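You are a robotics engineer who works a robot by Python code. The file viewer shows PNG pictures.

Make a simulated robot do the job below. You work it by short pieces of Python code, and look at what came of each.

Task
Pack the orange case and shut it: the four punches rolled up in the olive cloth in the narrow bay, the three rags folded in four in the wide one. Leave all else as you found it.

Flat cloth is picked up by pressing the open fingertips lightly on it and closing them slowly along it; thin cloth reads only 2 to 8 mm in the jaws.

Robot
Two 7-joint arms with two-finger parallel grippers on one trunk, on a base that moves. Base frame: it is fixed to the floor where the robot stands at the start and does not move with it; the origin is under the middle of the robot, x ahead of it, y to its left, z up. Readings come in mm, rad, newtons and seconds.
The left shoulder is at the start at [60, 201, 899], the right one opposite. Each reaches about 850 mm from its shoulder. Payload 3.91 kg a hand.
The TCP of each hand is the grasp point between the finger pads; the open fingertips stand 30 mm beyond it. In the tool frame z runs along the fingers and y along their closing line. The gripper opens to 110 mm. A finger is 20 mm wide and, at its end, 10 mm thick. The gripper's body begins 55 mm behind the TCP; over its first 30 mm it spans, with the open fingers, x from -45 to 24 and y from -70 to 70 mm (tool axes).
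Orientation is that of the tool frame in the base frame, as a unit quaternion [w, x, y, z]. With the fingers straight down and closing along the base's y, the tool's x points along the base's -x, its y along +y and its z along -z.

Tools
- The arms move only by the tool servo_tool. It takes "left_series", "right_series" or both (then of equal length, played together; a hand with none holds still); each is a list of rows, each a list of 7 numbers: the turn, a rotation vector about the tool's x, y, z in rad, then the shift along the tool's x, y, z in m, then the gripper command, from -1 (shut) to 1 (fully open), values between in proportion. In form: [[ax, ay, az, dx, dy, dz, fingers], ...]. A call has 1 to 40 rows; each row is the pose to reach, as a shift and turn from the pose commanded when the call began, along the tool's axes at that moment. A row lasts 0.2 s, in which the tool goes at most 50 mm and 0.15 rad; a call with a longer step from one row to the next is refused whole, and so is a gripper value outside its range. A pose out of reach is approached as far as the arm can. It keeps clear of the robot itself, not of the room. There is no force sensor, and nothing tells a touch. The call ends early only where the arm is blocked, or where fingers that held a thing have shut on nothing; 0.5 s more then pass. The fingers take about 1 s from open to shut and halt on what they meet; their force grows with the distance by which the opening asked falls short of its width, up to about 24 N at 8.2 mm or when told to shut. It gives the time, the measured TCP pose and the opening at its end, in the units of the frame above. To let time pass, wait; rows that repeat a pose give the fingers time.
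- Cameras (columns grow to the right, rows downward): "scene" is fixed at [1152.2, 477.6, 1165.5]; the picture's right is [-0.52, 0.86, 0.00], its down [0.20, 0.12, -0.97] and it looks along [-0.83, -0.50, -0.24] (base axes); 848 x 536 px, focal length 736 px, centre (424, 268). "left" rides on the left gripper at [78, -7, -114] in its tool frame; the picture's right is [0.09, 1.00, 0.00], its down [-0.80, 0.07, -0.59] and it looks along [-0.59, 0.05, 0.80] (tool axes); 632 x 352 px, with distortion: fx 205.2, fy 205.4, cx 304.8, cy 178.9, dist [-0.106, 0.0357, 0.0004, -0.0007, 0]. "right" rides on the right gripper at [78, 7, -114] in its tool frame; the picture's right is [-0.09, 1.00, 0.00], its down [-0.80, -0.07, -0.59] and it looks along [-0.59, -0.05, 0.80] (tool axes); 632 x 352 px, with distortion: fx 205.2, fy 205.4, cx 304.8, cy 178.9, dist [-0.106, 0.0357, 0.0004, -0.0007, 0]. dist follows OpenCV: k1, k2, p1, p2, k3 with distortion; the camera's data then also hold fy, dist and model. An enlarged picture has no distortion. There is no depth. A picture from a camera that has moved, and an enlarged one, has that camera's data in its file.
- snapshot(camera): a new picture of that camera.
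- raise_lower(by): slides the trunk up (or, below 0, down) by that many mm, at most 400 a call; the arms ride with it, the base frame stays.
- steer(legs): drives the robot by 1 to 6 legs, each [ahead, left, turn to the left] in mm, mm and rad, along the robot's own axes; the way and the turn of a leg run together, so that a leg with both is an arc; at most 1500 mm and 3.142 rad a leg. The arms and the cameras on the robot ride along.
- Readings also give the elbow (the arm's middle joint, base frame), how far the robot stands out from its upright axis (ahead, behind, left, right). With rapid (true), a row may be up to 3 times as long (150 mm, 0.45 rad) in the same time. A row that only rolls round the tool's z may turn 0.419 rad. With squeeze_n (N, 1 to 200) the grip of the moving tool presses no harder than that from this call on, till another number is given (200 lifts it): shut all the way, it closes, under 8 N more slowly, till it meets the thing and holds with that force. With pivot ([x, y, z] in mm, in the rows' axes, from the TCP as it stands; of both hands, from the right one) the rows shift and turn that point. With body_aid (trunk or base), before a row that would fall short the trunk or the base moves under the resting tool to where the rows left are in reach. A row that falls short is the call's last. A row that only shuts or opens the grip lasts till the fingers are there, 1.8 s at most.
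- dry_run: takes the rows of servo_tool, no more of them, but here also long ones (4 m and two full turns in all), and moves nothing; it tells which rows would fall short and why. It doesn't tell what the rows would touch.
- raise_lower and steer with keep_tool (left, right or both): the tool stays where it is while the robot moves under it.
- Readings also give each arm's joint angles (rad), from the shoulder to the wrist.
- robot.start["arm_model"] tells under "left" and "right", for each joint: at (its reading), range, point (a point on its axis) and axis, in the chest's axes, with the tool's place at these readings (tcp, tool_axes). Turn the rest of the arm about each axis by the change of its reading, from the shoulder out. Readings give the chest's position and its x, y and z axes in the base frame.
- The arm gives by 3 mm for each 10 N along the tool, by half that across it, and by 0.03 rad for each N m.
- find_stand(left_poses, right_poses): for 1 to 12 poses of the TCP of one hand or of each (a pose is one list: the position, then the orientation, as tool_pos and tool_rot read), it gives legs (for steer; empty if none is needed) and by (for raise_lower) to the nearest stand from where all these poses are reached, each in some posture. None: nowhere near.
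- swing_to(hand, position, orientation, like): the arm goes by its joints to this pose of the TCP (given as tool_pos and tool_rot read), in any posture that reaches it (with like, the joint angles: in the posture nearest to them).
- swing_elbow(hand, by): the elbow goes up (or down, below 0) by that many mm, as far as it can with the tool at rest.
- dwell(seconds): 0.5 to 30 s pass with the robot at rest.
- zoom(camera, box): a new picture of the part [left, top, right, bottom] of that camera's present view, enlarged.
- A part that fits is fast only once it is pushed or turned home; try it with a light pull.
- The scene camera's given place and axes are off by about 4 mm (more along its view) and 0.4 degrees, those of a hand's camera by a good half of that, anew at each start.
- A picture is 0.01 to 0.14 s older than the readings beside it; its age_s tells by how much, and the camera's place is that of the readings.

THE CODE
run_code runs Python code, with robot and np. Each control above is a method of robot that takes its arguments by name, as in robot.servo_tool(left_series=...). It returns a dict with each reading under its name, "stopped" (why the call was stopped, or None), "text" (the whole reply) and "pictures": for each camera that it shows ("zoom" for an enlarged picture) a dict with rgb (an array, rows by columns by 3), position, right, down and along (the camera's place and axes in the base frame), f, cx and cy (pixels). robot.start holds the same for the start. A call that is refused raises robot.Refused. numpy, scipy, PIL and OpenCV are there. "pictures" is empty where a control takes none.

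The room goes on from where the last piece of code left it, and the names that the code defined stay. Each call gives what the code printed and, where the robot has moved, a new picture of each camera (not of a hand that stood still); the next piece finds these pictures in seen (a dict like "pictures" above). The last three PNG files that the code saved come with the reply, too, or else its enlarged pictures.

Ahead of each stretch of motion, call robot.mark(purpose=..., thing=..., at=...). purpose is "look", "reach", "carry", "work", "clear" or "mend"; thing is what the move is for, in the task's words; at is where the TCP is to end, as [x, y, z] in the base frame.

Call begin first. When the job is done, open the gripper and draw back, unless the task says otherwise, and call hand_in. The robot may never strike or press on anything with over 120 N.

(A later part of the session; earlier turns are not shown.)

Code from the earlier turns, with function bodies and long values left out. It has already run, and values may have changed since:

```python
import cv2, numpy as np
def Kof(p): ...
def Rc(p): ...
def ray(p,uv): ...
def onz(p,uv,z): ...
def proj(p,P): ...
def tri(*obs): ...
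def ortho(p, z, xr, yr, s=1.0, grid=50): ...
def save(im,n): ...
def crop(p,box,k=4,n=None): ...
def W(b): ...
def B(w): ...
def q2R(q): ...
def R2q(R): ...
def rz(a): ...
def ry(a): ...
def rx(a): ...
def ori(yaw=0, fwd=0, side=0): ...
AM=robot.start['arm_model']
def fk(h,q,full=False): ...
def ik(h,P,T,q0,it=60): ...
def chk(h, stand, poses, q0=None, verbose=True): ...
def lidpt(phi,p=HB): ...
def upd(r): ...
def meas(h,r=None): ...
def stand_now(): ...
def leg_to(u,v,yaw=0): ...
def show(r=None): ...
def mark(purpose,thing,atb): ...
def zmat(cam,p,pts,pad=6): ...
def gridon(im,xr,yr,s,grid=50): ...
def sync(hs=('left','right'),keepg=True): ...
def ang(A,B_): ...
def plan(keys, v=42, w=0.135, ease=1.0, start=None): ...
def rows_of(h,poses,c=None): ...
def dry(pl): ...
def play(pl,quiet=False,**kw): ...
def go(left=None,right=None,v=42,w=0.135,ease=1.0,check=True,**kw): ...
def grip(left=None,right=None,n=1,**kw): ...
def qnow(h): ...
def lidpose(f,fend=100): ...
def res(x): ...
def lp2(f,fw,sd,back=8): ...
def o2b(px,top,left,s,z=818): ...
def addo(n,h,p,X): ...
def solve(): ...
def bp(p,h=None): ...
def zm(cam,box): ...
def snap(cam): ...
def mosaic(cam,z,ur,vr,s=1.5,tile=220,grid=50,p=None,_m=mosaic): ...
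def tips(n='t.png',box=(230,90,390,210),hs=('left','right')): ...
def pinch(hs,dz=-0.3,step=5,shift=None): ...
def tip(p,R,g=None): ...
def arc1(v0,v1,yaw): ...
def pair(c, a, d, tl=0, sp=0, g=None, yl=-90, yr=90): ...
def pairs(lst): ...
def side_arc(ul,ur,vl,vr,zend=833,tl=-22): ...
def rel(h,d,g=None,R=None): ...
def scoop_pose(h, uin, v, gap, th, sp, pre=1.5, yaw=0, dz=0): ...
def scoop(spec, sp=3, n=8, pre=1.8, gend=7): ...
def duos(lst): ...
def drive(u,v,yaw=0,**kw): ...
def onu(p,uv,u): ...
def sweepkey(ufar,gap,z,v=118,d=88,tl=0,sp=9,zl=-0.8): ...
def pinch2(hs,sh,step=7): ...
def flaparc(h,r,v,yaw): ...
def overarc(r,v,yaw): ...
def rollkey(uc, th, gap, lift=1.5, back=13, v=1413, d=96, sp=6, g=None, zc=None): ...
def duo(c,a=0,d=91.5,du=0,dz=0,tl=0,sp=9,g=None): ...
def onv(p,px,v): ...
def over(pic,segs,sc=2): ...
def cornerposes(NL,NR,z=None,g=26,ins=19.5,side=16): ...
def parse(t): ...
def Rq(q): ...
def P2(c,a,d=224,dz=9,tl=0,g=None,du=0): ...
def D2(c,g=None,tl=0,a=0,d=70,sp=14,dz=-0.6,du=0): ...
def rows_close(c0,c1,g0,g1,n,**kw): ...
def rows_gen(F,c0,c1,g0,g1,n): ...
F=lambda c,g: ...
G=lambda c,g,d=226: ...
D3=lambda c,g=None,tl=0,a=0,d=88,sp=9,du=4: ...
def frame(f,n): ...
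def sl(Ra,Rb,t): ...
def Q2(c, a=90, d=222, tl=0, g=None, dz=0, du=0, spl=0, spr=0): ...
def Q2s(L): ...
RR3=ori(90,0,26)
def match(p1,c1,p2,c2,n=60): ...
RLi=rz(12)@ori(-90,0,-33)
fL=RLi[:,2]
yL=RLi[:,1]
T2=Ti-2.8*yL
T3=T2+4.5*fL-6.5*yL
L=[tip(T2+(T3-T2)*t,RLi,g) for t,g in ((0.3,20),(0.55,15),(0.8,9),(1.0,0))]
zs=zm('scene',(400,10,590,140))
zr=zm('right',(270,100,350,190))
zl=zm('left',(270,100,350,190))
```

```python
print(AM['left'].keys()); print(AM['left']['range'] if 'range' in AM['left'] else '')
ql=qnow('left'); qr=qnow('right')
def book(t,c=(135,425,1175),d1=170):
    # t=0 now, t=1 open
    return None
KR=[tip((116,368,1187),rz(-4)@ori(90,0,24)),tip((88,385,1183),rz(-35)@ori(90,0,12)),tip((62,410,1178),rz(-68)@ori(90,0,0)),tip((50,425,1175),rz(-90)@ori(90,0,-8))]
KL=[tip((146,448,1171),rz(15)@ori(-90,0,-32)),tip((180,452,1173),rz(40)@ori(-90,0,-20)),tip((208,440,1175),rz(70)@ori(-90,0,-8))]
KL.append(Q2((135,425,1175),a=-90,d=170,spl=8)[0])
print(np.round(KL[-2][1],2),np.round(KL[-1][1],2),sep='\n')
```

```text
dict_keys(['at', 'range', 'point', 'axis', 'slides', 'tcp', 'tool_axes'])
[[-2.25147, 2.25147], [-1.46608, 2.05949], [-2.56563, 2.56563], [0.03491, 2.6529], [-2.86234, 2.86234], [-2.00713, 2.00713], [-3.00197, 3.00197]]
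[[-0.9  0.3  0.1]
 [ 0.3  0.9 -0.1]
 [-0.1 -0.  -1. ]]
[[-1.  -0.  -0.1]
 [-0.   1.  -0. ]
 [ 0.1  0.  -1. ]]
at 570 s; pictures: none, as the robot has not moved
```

```python
st=stand_now()
ol=chk('left',st,[x[:2] for x in KL],ql); orr=chk('right',st,[x[:2] for x in KR],qr)
pl=plan({'left':KL,'right':KR},v=18); print(len(pl['left']),dry(pl))
def qend(h,stand,poses,q0):
    q=np.array(q0); c=np.array(stand[:3],float); Y=rz(stand[3] if len(stand)>3 else 0)
    for P,T in poses: q,*_=ik(h,Y.T@(np.array(P,float)-c),Y.T@T,q)
    return q
ql2=qend('left',st,[x[:2] for x in KL],ql); qr2=qend('right',st,[x[:2] for x in KR],qr)
for stn in ((-345,780,1133),(-345,860,1133),(-345,940,1133)):
    print('stand',stn)
    K=Q2s([Q2((48,stn[1]-20,1175),-90,210),Q2((98,790,1075),-90,210),Q2((98,930,920),-90,210,tl=10),Q2((98,812,832),-90,210,tl=-30),Q2((98,812,832),-90,210,tl=30)])
    for h,q in (('left',ql2),('right',qr2)):
        o=chk(h,stn,[x[:2] for x in K[h]],q,verbose=False); print(h,np.round(np.array(o)[:,[0,2]],2).tolist())
```

```text
[ 142.  463. 1196.] err 0.0 0.000 margin 0.83 -0.17 0.21 0.32 1.82 0.05 0.91 -0.87 elbow [-130.  747. 1448.]
[ 173.  460. 1201.] err 0.0 0.000 margin 0.96 -0.41 0.31 0.20 1.66 -0.29 1.05 -0.18 elbow [-103.  715. 1449.]
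[ 204.  441. 1205.] err 0.0 0.000 margin 0.67 -0.61 0.53 0.02 1.37 -0.34 1.33 0.36 elbow [ -59.  652. 1441.]
[ 224.  425. 1205.] err 0.0 0.000 margin 0.32 -0.65 0.78 -0.13 0.99 -0.13 1.68 0.57 elbow [ -10.  593. 1409.]
[ 115.  356. 1214.] err 0.0 0.000 margin 0.79 0.41 0.16 0.88 1.77 -0.08 1.21 -1.02 elbow [-153.  108. 1439.]
[  84.  380. 1212.] err 0.0 0.000 margin 0.75 0.13 0.14 0.84 1.83 -0.33 1.26 -0.16 elbow [-155.  122. 1445.]
[  62.  410. 1208.] err 0.0 0.000 margin 0.54 -0.22 0.29 0.67 1.74 -0.39 1.47 0.61 elbow [-108.  150. 1445.]
[  54.  425. 1205.] err 0.0 0.000 margin 0.48 -0.36 0.35 0.50 1.68 -0.28 1.53 0.95 elbow [ -94.  171. 1446.]
16 every row is in reach
stand (-345, 780, 1133)
left [[0.0, 0.46], [0.0, 0.68], [0.0, 1.16], [0.0, 0.57], [0.0, 0.91]]
right [[0.0, 0.58], [0.0, 0.81], [0.0, 0.93], [0.0, 0.53], [0.0, 0.75]]
stand (-345, 860, 1133)
left [[0.0, 0.46], [0.0, 0.59], [0.0, 1.12], [0.0, 0.4], [0.0, 0.83]]
right [[0.0, 0.58], [0.0, 0.67], [0.0, 0.91], [0.0, 0.46], [0.0, 0.84]]
stand (-345, 940, 1133)
left [[0.0, 0.46], [0.0, 0.42], [0.0, 1.02], [126.41, 0.02], [0.0, 0.73]]
right [[0.0, 0.58], [0.0, 0.59], [0.0, 0.7], [0.0, 0.47], [0.0, 0.65]]
at 571 s; pictures: scene
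```

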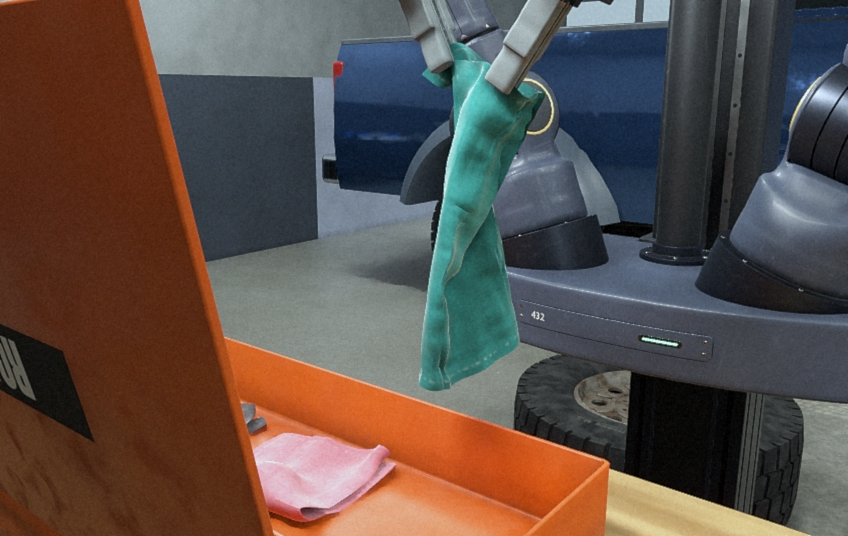

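```python
mark('work','teal rag',(119,356,1214))
r=go(right=[tip((118,369,1187),RR3)],v=6,ease=0.5,squeeze_n=3)
zs=zm('scene',(390,10,580,140)); save(zs['rgb'],'a.png')
print(r['right_gripper_width'])
```

```text
t 573.0 right rows 4 at [ 117.2  355.8 1214.3] err [-0.8 -0.1  0.3] rot 0.002 w 2.3
2.3
at 573 s; pictures: scene, right, a.png
```

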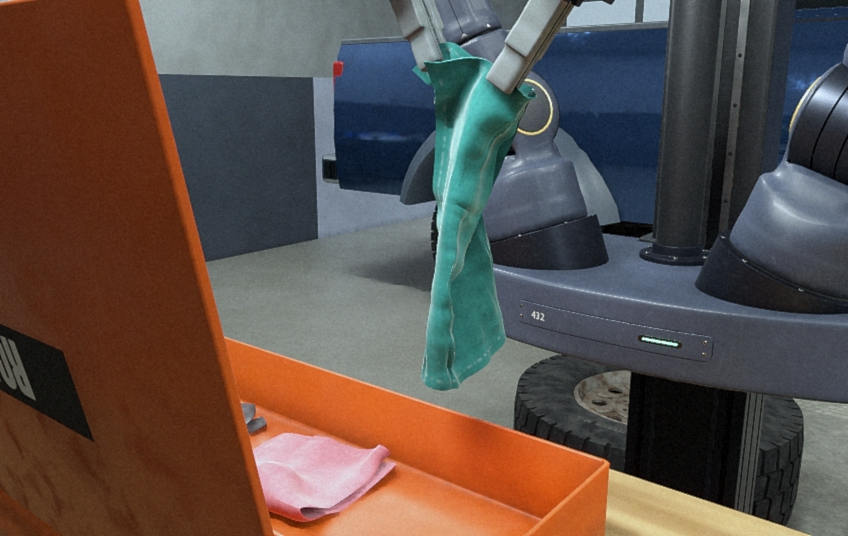

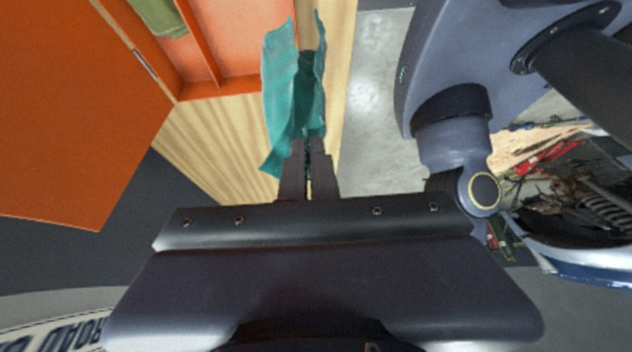

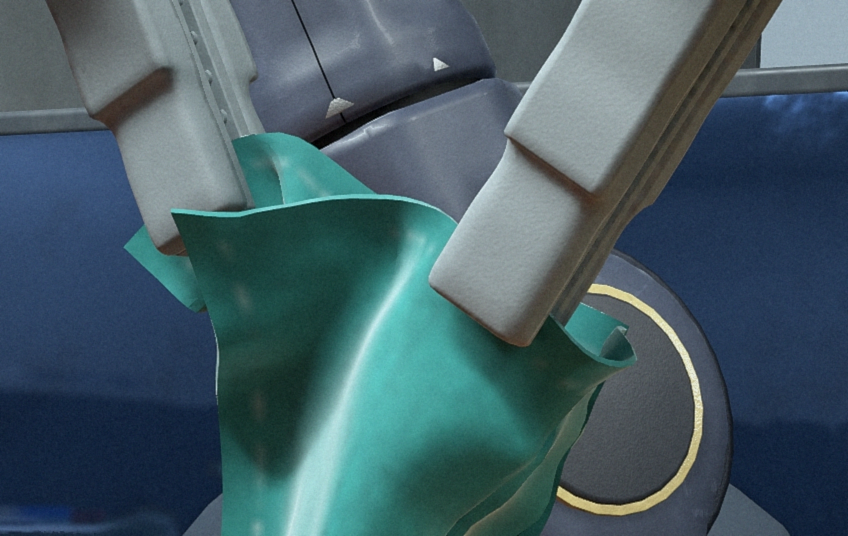

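```python
cO=np.array([118,420,1175.])
KR=[tip((88,378,1184),rz(-32)@ori(90,0,14)),tip((60,400,1179),rz(-66)@ori(90,0,2)),Q2(cO,-90,140,spl=8,spr=-6)[1]]
KL=[tip((165,446,1172),rz(38)@ori(-90,0,-22)),tip((182,436,1174),rz(66)@ori(-90,0,-12)),Q2(cO,-90,140,spl=8,spr=-6)[0]]
mark('work','teal rag',KL[-1][0])
r=go(left=KL,right=KR,v=20,squeeze_n=200)
zs=zm('scene',(330,0,720,420)); save(zs['rgb'],'a.png'); tips(box=(230,20,390,200))
```

```text
left hand would fall short: row 14, 15 (row 14: the arm would meet the other arm; short by 4.0 mm and 0.087 rad; another posture of the arm reaches the last pose; with body_aid the robot looks for a place from which the rows are in reach)
right hand would fall short: row 14 (row 14: the arm would meet the other arm; short by 3.0 mm and 0.052 rad; another posture of the arm reaches the last pose; with body_aid the robot looks for a place from which the rows are in reach)
Traceback (most recent call last):
  File "code199", line 5, in <module>
    r=go(left=KL,right=KR,v=20,squeeze_n=200)
  File "code10", line 58, in go
    if 'every row is in reach' not in t: print(t); raise RuntimeError('reach')
                                                   ^^^^^^^^^^^^^^^^^^^^^^^^^^^
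RuntimeError: reach
at 574 s; pictures: scene
```

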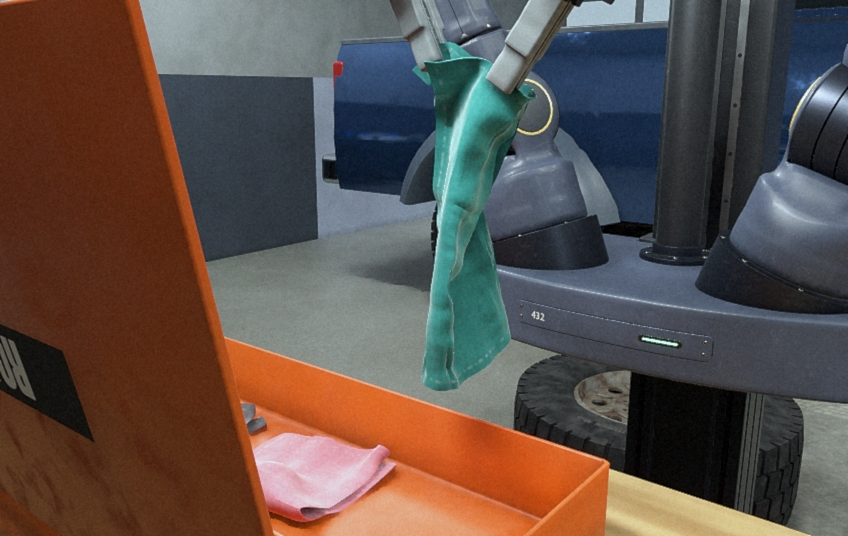

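```python
QO=Q2(cO,-90,142,spl=12,spr=4)
KR=[tip((88,378,1184),rz(-32)@ori(90,0,17)),tip((60,400,1179),rz(-66)@ori(90,0,9)),QO[1]]
KL=[tip((165,446,1172),rz(38)@ori(-90,0,-24)),tip((182,436,1174),rz(66)@ori(-90,0,-16)),QO[0]]
mark('work','teal rag',KL[-1][0])
r=go(left=KL,right=KR,v=20,squeeze_n=200)
zs=zm('scene',(330,0,720,420)); save(zs['rgb'],'a.png'); tips(box=(230,20,390,200))
```

```text
t 577.5 left rows 16 at [ 194.8  419.4 1204.8] err [-0.5 -0.6  0.5] rot 0.006 w 1.8
t 577.5 right rows 16 at [  44.1  419.4 1205.6] err [-0.8 -0.6  0.7] rot 0.002 w 1.9
at 578 s; pictures: scene, right, left, a.png, t.png
```

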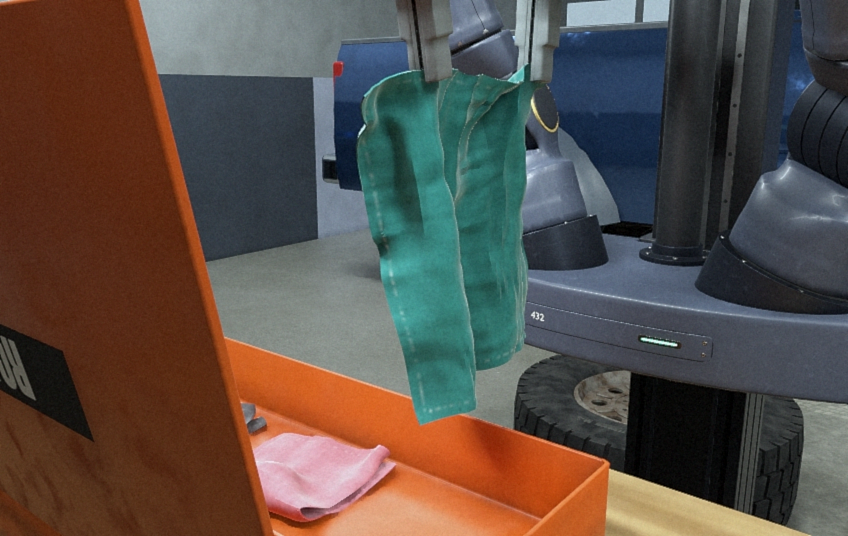

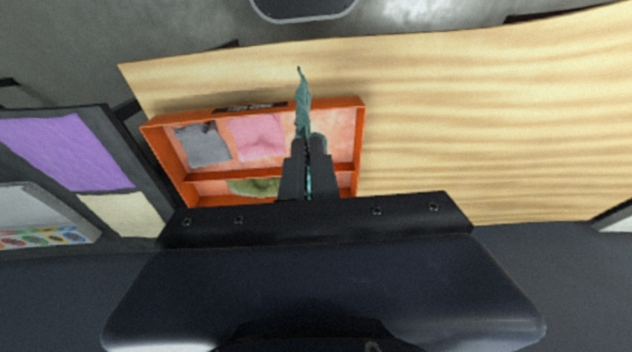

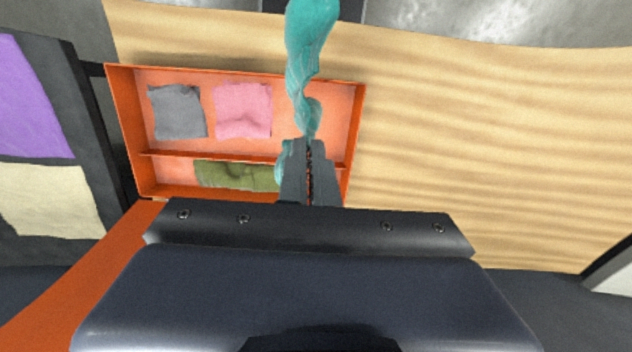

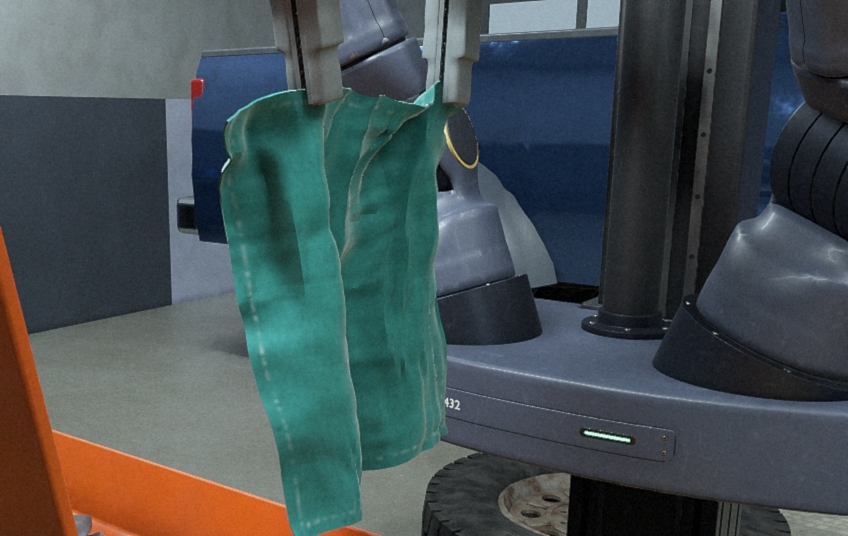

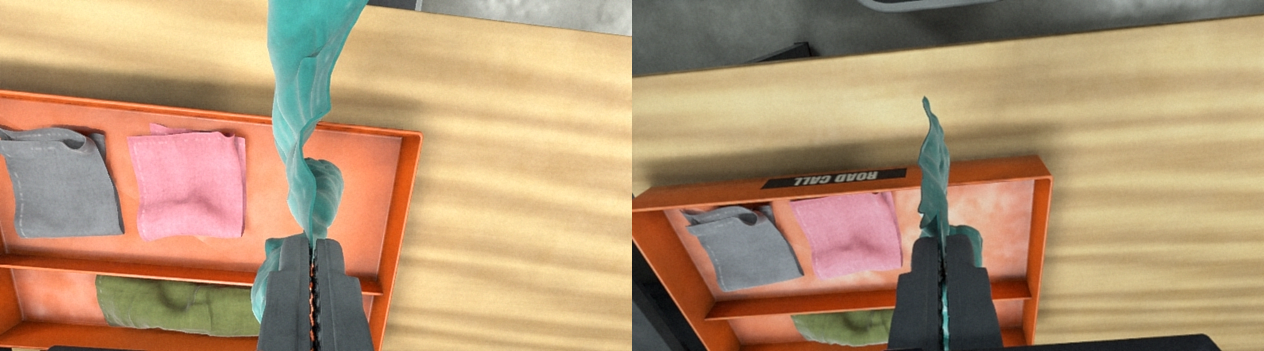

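```python
zs=zm('scene',(350,30,570,150)); save(zs['rgb'],'a.png')
zs2=zm('scene',(300,40,640,440)); save(zs2['rgb'],'c.png')
zl=zm('left',(275,100,345,205)); zr=zm('right',(275,100,345,205)); save(np.hstack([zl['rgb'],zr['rgb']]),'b.png')
for h in ('left','right'):
    P,T=meas(h); t_=P+30*T[:,2]
    print(h,t_,proj(zs,[t_+10*T[:,0],t_-10*T[:,0],t_-20*T[:,2]-10*T[:,0]]).round())
```

```text
left [ 188.5  419.5 1175.5] [[378. 191.]
 [312. 213.]
 [298.  97.]]
right [  46.1  419.4 1175.7] [[760. 215.]
 [715. 207.]
 [722. 111.]]
at 580 s; pictures: a.png, c.png, b.png
```

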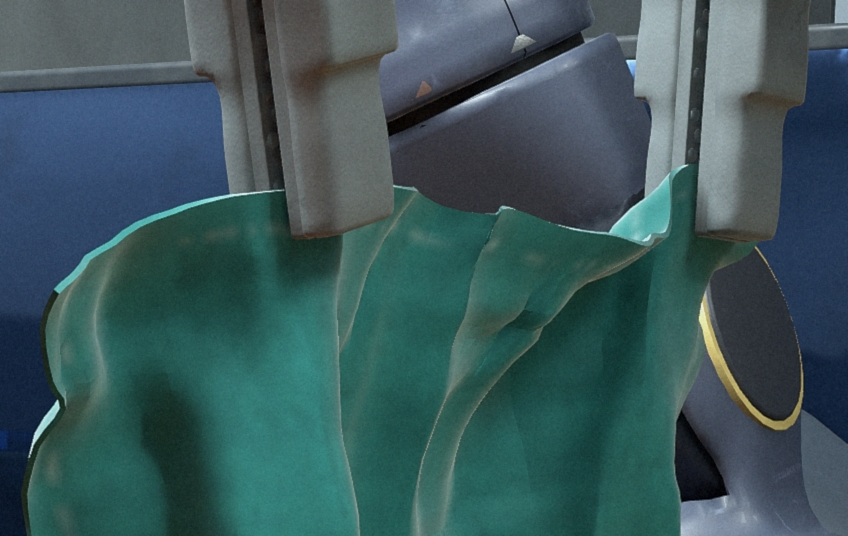

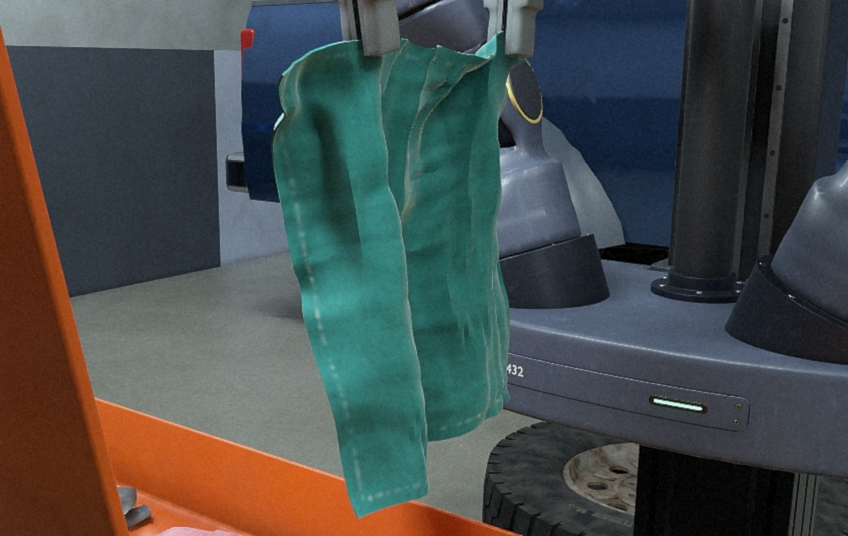

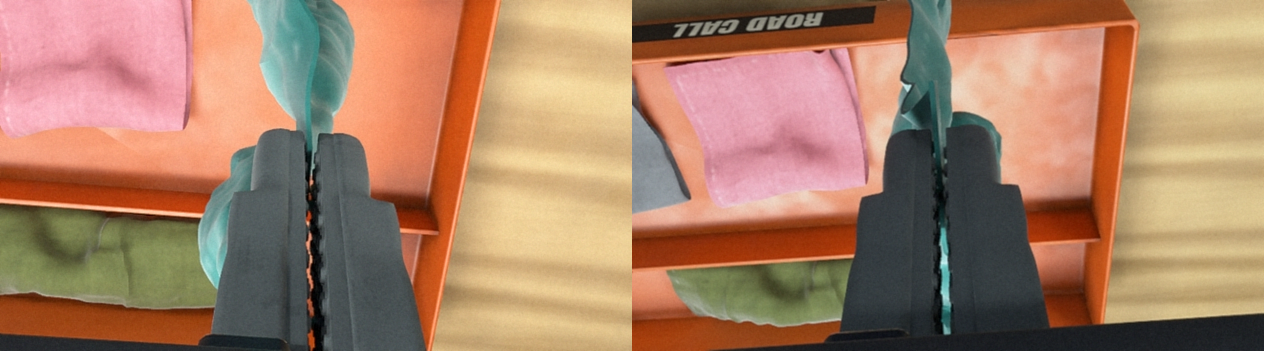

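```python
RLo=QO[0][1]; RRo=QO[1][1]
mark('work','teal rag',(235,420,1204))
r=go(left=[tip((215,420,1174),RLo)],v=6,squeeze_n=3)
zs=zm('scene',(330,30,570,150)); save(zs['rgb'],'a.png'); show()
```

```text
t 581.5 left rows 7 at [ 220.6  419.6 1203.5] err [-0.7 -0.4  0.2] rot 0.004 w 2.2
t 581.5 stopped None stand [-257.9  444.  1132.4   -0.2]
  left [ 220.6  419.6 1203.5] z [-0.21, 0.0, -0.98] y [-0.0, 1.0, 0.0] w 2.2 q [-0.555, 0.799, 0.066, 0.955, -0.209, 1.765, 0.649]
  right [  44.4  419.4 1205.6] z [0.07, -0.0, -1.0] y [-0.0, 1.0, -0.0] w 1.9 q [-0.099, 0.286, 0.922, 1.817, -0.469, 1.447, 1.147]
at 582 s; pictures: scene, left, a.png
```

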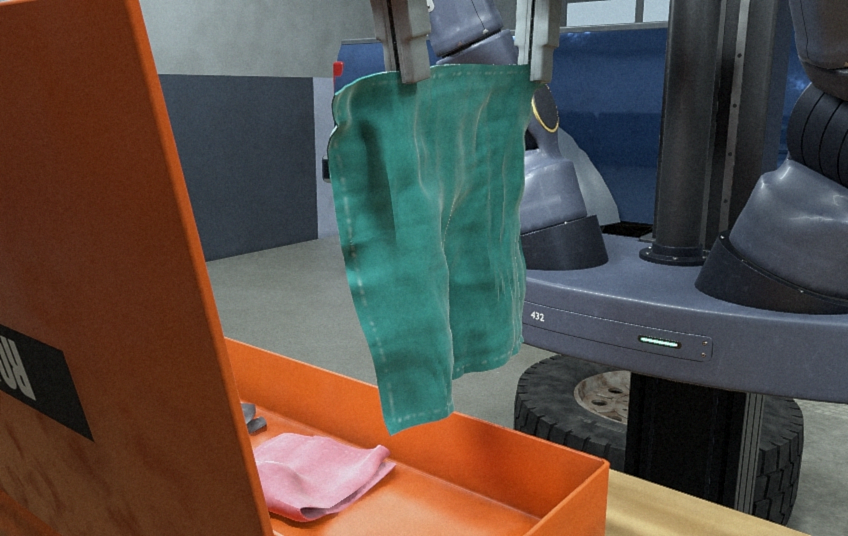

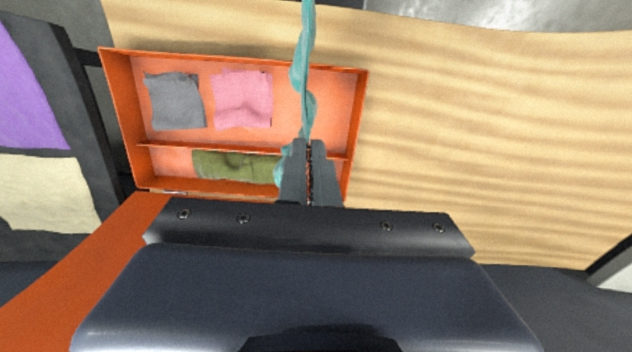

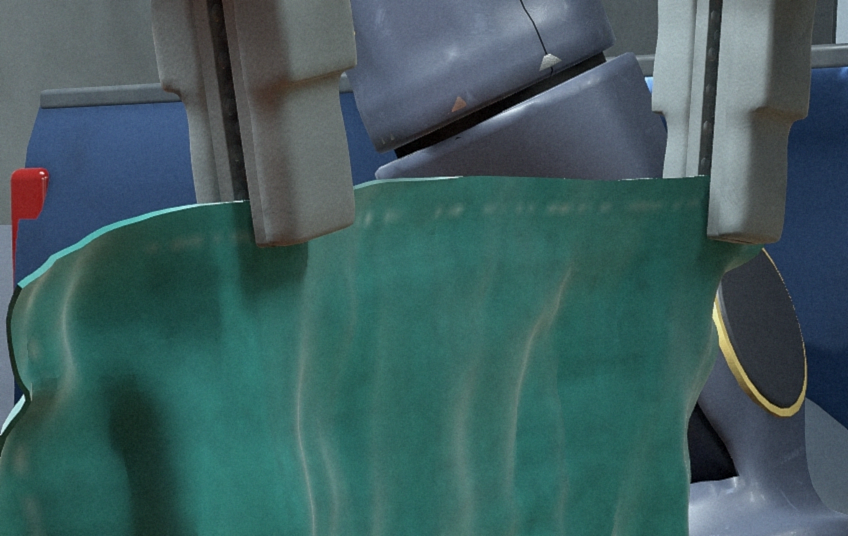

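```python
RLo=Q2(cO,-90,142,spl=6)[0][1]
r=go(left=[tip((230,420,1173),RLo)],v=4,w=0.04,squeeze_n=3)
zs=zm('scene',(330,30,570,150)); save(zs['rgb'],'a.png'); show()
```

```text
t 583.9 left rows 5 at [ 230.9  418.7 1202.7] err [-2.2 -1.3 -0.1] rot 0.005 w 2.2
t 583.9 stopped None stand [-257.9  444.  1132.4   -0.2]
  left [ 230.9  418.7 1202.7] z [-0.11, 0.0, -0.99] y [0.0, 1.0, 0.0] w 2.2 q [-0.572, 0.768, 0.052, 1.002, -0.257, 1.665, 0.646]
  right [  45.7  419.3 1205.6] z [0.07, 0.0, -1.0] y [0.0, 1.0, 0.0] w 1.9 q [-0.099, 0.286, 0.92, 1.817, -0.473, 1.445, 1.147]
at 584 s; pictures: scene, left, a.png
```

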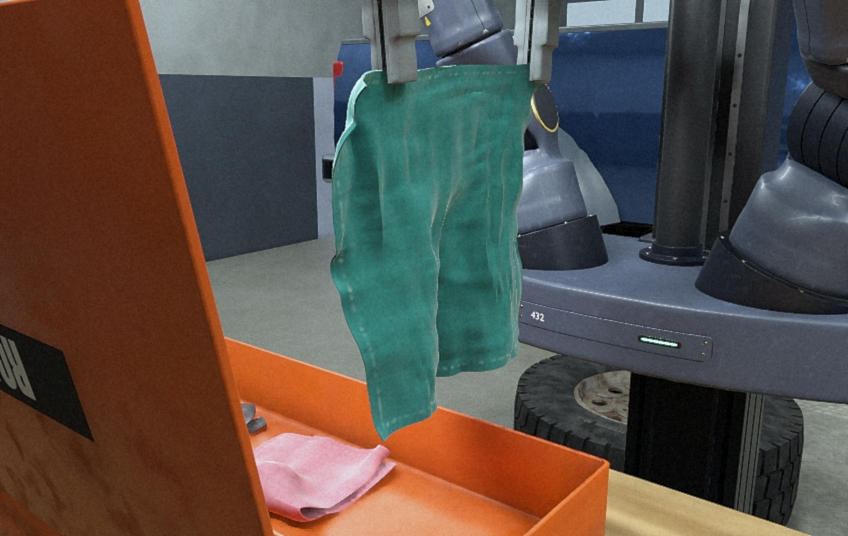

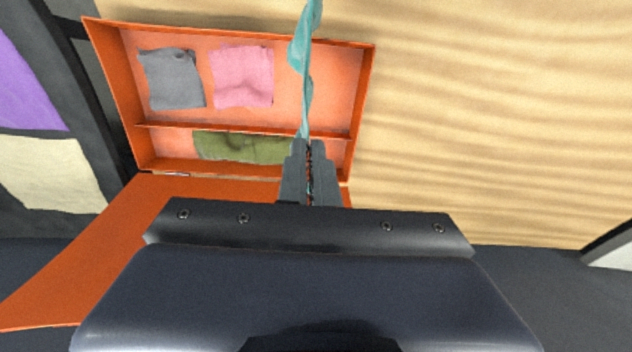

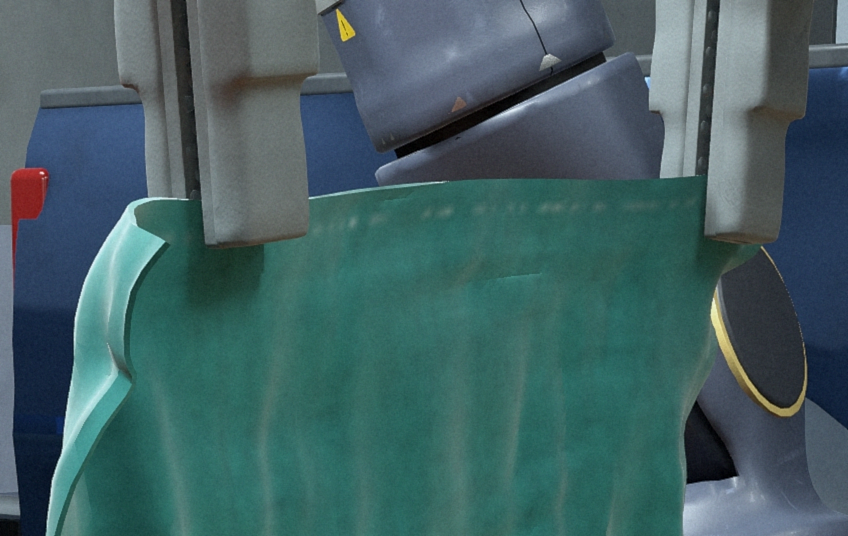

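```python
mark('work','teal rag',(25,420,1205))
r=go(right=[tip((27,420,1175),Q2(cO,-90,142,spr=0)[1][1])],v=5,w=0.04)
zs=zm('scene',(330,30,570,150)); save(zs['rgb'],'a.png'); show()
```

```text
t 585.9 right rows 6 at [  27.7  419.2 1205.3] err [ 0.7 -0.8  0.3] rot 0.009 w 1.9
t 585.9 stopped None stand [-257.9  444.  1132.4   -0.2]
  left [ 230.8  418.8 1202.7] z [-0.11, -0.0, -0.99] y [0.0, 1.0, -0.0] w 2.2 q [-0.572, 0.768, 0.052, 1.002, -0.257, 1.665, 0.646]
  right [  27.7  419.2 1205.3] z [0.01, 0.0, -1.0] y [0.0, 1.0, 0.0] w 1.9 q [-0.093, 0.274, 0.93, 1.827, -0.401, 1.468, 1.145]
at 586 s; pictures: scene, right, a.png
```

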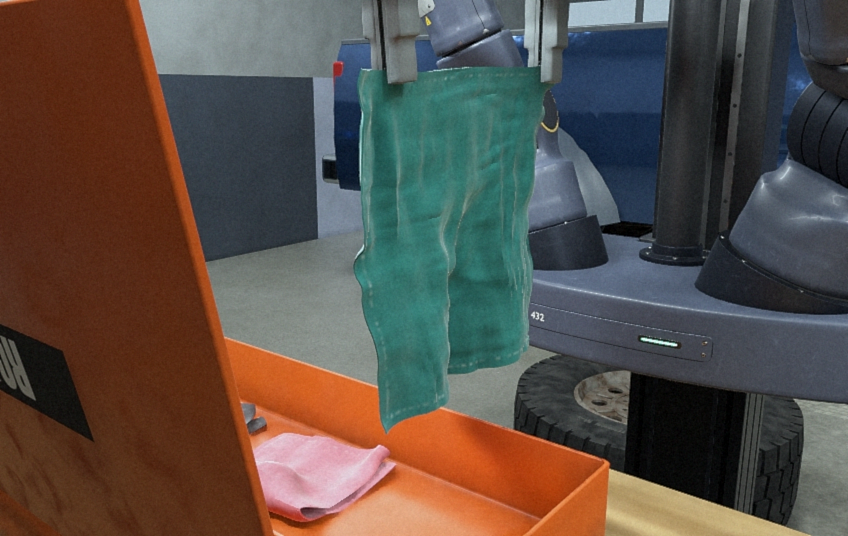

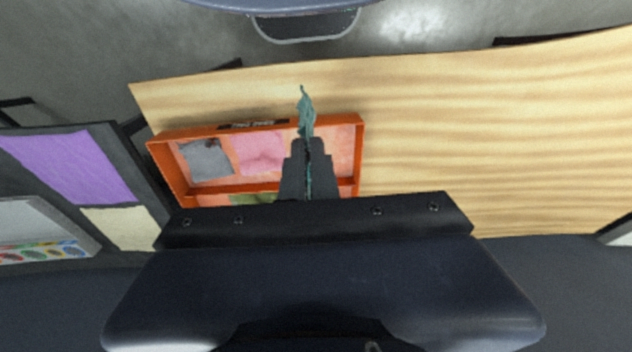

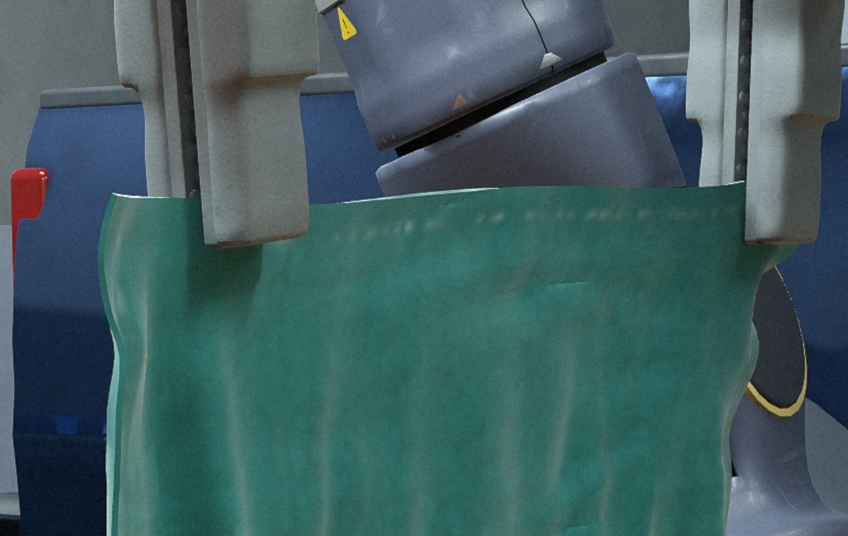

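```python
r=go(left=[tip((226.5,420,1173),RLo)],v=3,ease=0.3,squeeze_n=200,check=False)
zs=zm('scene',(300,50,620,450)); save(zs['rgb'],'a.png')
zl=zm('left',(265,0,355,150)); zr=zm('right',(275,70,345,150)); save(np.hstack([zl['rgb'],zr['rgb']]),'b.png')
zs2=zm('scene',(330,140,580,330)); save(zs2['rgb'],'c.png')
```

```text
t 587.5 left rows 2 at [ 229.   419.  1203.2] err [-0.6 -1.   0.4] rot 0.006 w 1.8
at 588 s; pictures: scene, a.png, b.png, c.png
```

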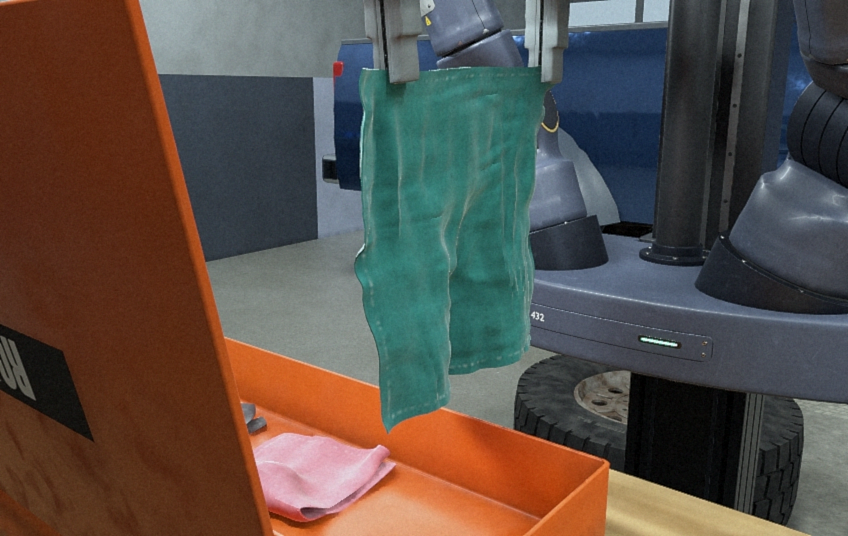

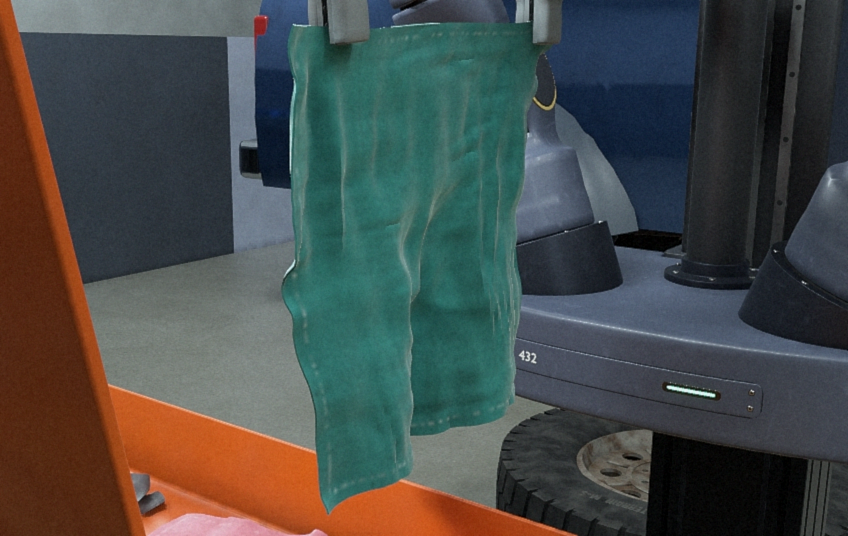

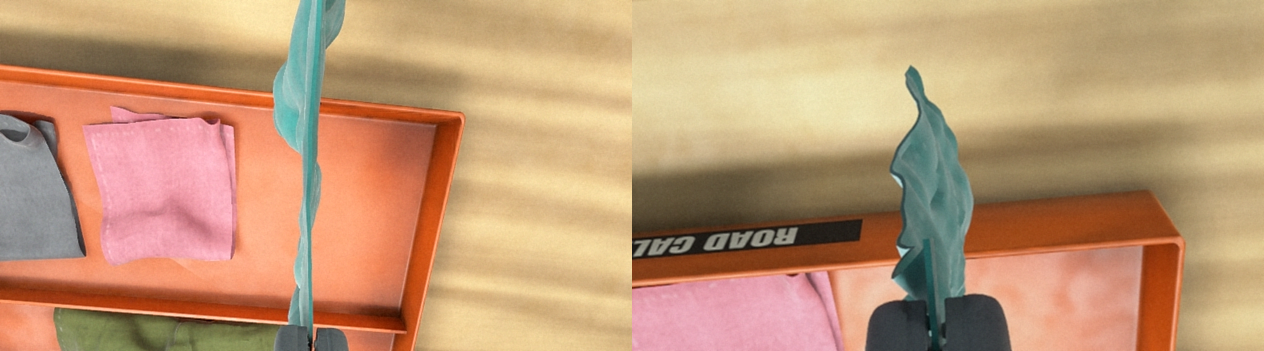

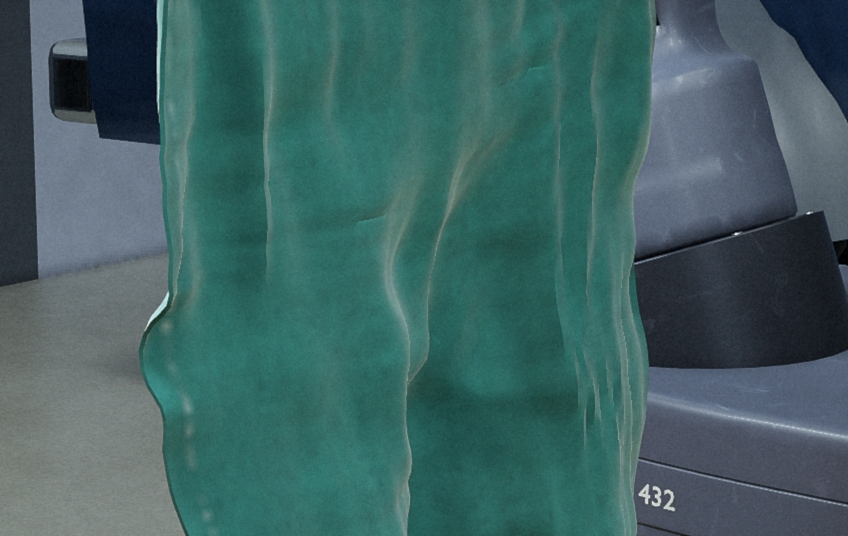

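```python
print('A top',onv(zs,[(292,25)],415).round(), 'near jaws',onv(zs,[(532,24)],415).round())
for v_ in (400,415,430):
    print(v_,'far bump',onv(zs,[(283,292)],v_).round(),'far bottom',onv(zs,[(330,515)],v_).round(),'near bottom',onv(zs,[(513,405)],v_).round(),'mid',onv(zs,[(411,472),(412,435)],v_).round())
print(tri((zs,(513,405)),(zr,(911-632,68))))
for u_ in (5,15,25): print(u_,onu(zr,[(893-632,170),(918-632,120),(900-632,245),(911-632,68)],u_).round().tolist())
print(tri((zs,(412,435)),(zl,(292,148))),tri((zs,(411,472)),(zl,(322,180))))
```

```text
A top [ 263.  415. 1177.] near jaws [  40.  415. 1182.]
400 far bump [ 257.  400. 1046.] far bottom [223. 400. 910.] near bottom [ 21. 400. 917.] mid [146. 400. 909.]
415 far bump [ 273.  415. 1052.] far bottom [240. 415. 921.] near bottom [ 47. 415. 928.] mid [166. 415. 920.]
430 far bump [ 289.  430. 1057.] far bottom [258. 430. 932.] near bottom [ 74. 430. 939.] mid [187. 430. 931.]
(array([ 30.7, 409.9, 921.3]), [3.9, 3.9])
5 [[5.0, 414.0, 1137.0], [5.0, 419.0, 1100.0], [5.0, 416.0, 1179.0], [5.0, 417.0, 1041.0]]
15 [[15.0, 412.0, 1104.0], [15.0, 418.0, 1060.0], [15.0, 414.0, 1153.0], [15.0, 415.0, 990.0]]
25 [[25.0, 410.0, 1072.0], [25.0, 417.0, 1021.0], [25.0, 413.0, 1128.0], [25.0, 414.0, 940.0]]
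(array([160.1, 408.1, 940.1]), [2.3, 2.3]) (array([182.3, 429.4, 929.7]), [2.2, 2.2])
at 588 s; pictures: none, as the robot has not moved
```

```python
def F2(v,z,tl=0,g=None,u=91,d=199.5,dz=-2): return Q2((u,v,z),-90,d,tl=tl,g=g,dz=dz,spl=6,spr=0)
ql=qnow('left'); qr=qnow('right')
path=[F2(830,1172,u=40),F2(1000,1095),F2(900,995,-10),F2(735,914,-10),F2(780,925,5),F2(870,880,25),F2(905,830,33)]
for stn in ((-350,820,1133),(-350,860,1133),(-350,900,1133)):
    print(stn)
    for i,(h,q) in enumerate((('left',ql),('right',qr))):
        o=chk(h,stn,[x[i][:2] for x in path],q,verbose=False); print(h,np.round(np.array(o)[:,[0,2]],2).tolist())
```

```text
(-350, 820, 1133)
left [[0.0, 0.37], [0.0, 0.56], [0.0, 0.72], [0.0, 0.63], [0.0, 0.91], [0.0, 1.01], [0.0, 0.91]]
right [[0.0, 0.55], [0.0, 0.64], [0.0, 0.77], [0.0, 0.44], [0.0, 0.6], [0.0, 0.89], [0.0, 0.63]]
(-350, 860, 1133)
left [[0.0, 0.34], [0.0, 0.56], [0.0, 0.68], [0.0, 0.52], [0.0, 0.84], [0.0, 0.97], [0.0, 0.88]]
right [[0.0, 0.56], [0.0, 0.67], [0.0, 0.68], [0.0, 0.42], [0.0, 0.53], [0.0, 0.92], [0.0, 0.7]]
(-350, 900, 1133)
left [[0.0, 0.3], [0.0, 0.55], [0.0, 0.63], [1.8, 0.02], [0.0, 0.76], [0.0, 0.92], [0.0, 0.85]]
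right [[0.0, 0.56], [0.0, 0.69], [0.0, 0.6], [0.0, 0.41], [0.0, 0.47], [0.0, 0.81], [0.0, 0.76]]
at 588 s; pictures: none, as the robot has not moved
```

```python
mark('carry','teal rag',(136,826,1203))
drive(-350,850)
save(np.vstack([snap('left')['rgb'],snap('right')['rgb']]),'c.png')
pr=snap('right'); pl_=snap('left')
tips(box=(265,40,355,170))
```

```text
t 590.9 stopped None stand [-353.3  850.3 1132.4    0.3]
  left [ 131.1  827.  1203. ] z [-0.11, 0.0, -0.99] y [0.0, 1.0, 0.0] w 1.8 q [-0.572, 0.763, 0.054, 1.011, -0.255, 1.665, 0.648]
  right [ -70.5  827.3 1205.2] z [0.0, 0.0, -1.0] y [0.0, 1.0, 0.0] w 1.9 q [-0.093, 0.274, 0.93, 1.827, -0.4, 1.468, 1.143]
at 592 s; pictures: scene, right, left, c.png, t.png
```

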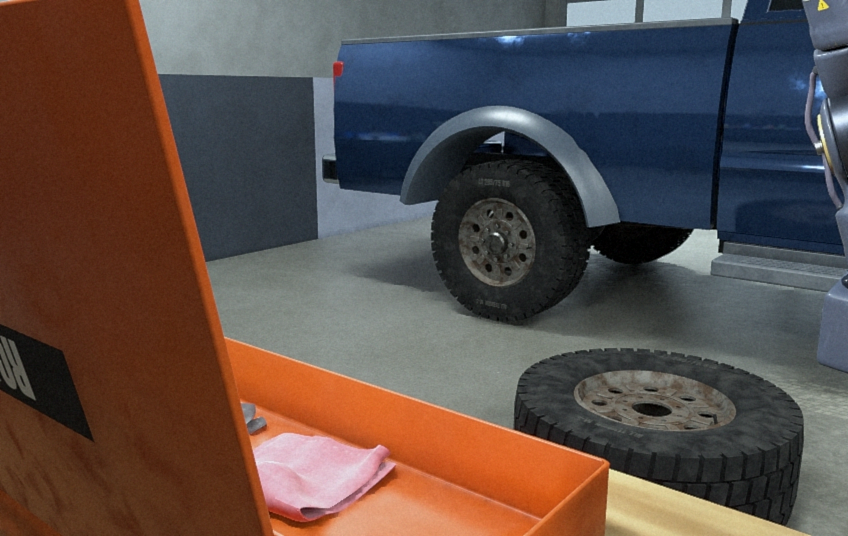

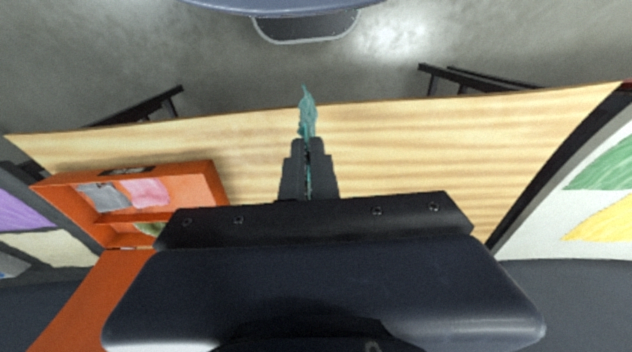

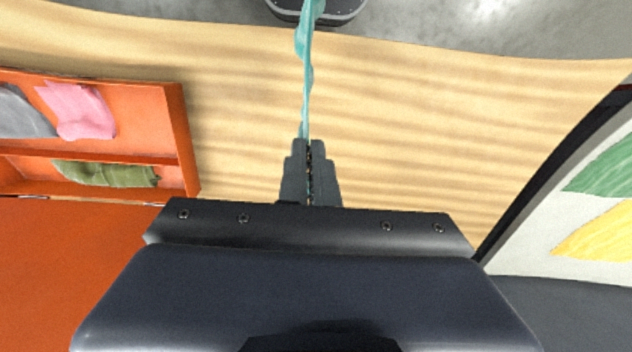

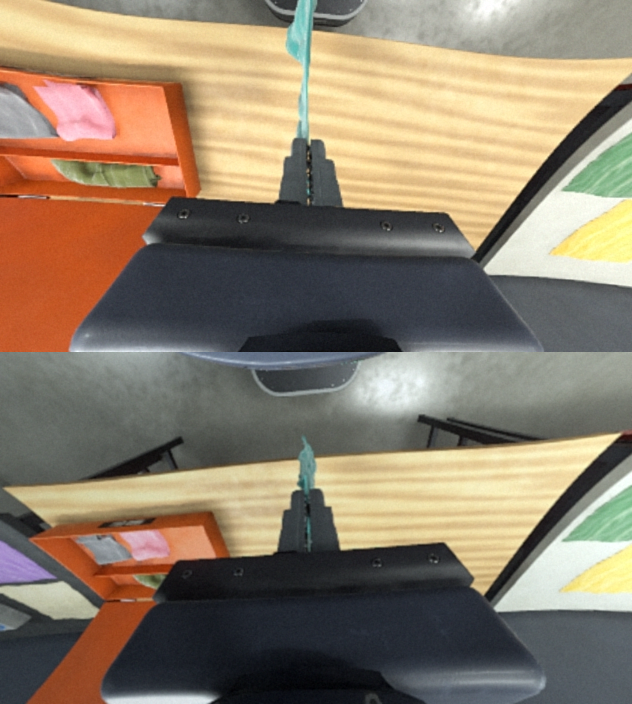

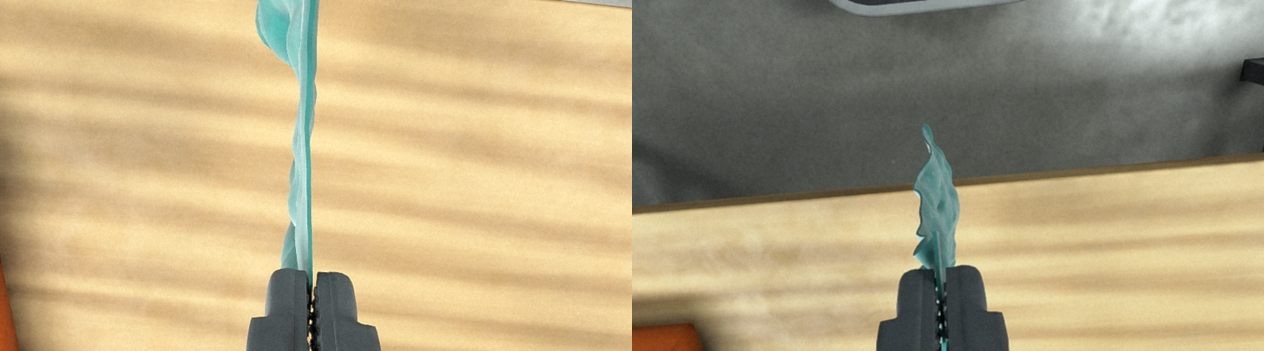

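```python
zr=zm('right',(265,40,355,170)); print('edge',onz(zr,[(20,214),(600,160)],821).round(1).tolist())
mark('work','teal rag',(191,880,1040))
r=go(**Q2s([F2(915,1130,u=72),F2(985,1090),F2(955,1066,-2),F2(905,1038,-5),F2(858,1000,-8)]),v=[28,24,16,18,18])
pl_=zm('left',(200,0,520,200)); pr=zm('right',(200,20,520,200)); save(np.vstack([pl_['rgb'],pr['rgb']]),'c.png')
```

```text
edge [[5.5, 548.5, 821.0], [2.7, 1093.8, 821.0]]
t 598.0 left rows 19 at [ 193.8  853.9 1027.7] err [-0.1  0.1 -0.8] rot 0.003 w 1.8
t 598.0 right rows 19 at [  -8.1  854.1 1030.7] err [ 0.6  0.3 -0. ] rot 0.004 w 1.9
at 598 s; pictures: scene, right, left, c.png
```

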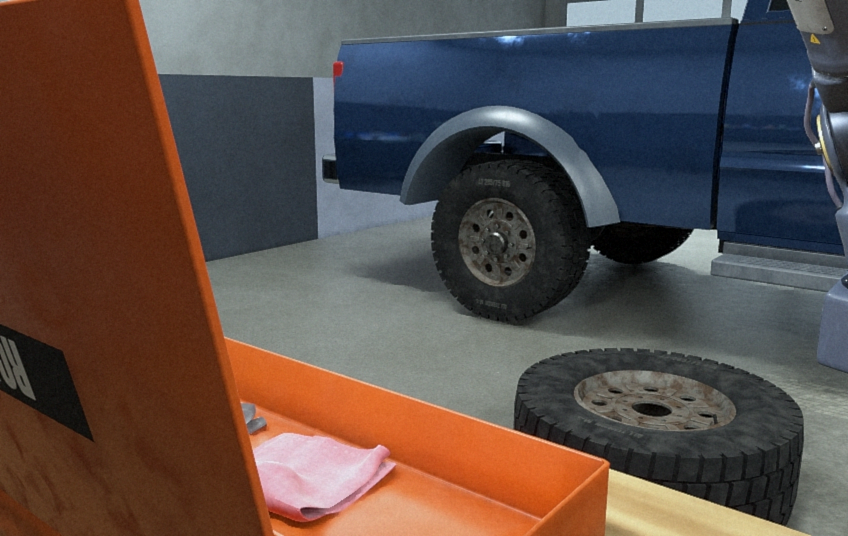

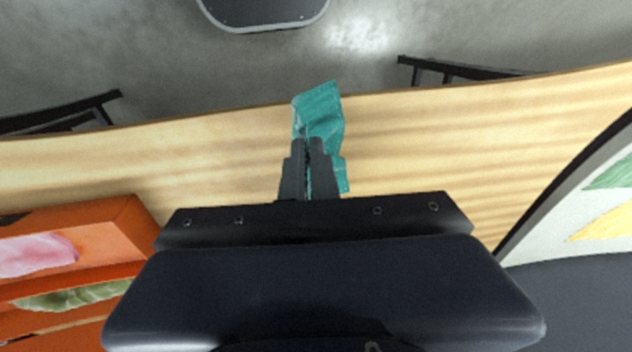

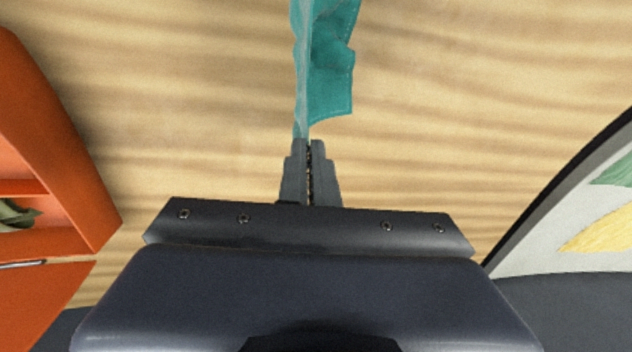

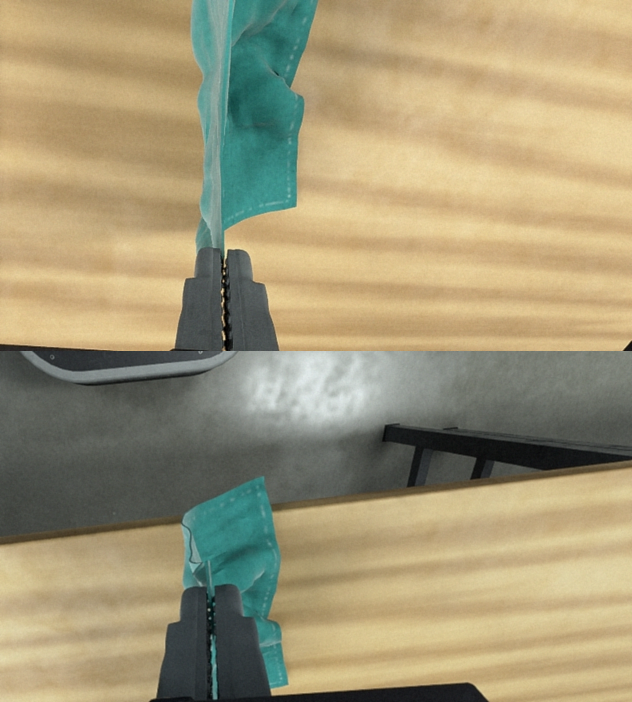

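```python
mark('work','teal rag',(191,720,945))
r=go(**Q2s([F2(790,950,-10),F2(728,916,-10)]),v=18)
a,_=mosaic('left',822,(-50,250),(740,960),2.6,tile=110,grid=20)
b,_=mosaic('right',822,(-50,250),(740,960),2.6,tile=110,grid=20)
save(np.hstack([a,b]),'m.png')
pl_=zm('left',(240,0,540,200)); pr=zm('right',(240,20,540,200)); save(np.vstack([pl_['rgb'],pr['rgb']]),'c.png')
```

```text
t 600.9 left rows 11 at [193.7 721.1 944.4] err [-0.2 -1.8  0. ] rot 0.002 w 1.8
t 600.9 right rows 11 at [ -7.9 722.5 946.2] err [ 0.8 -0.3 -0.3] rot 0.004 w 1.9
at 601 s; pictures: scene, right, left, m.png, c.png
```

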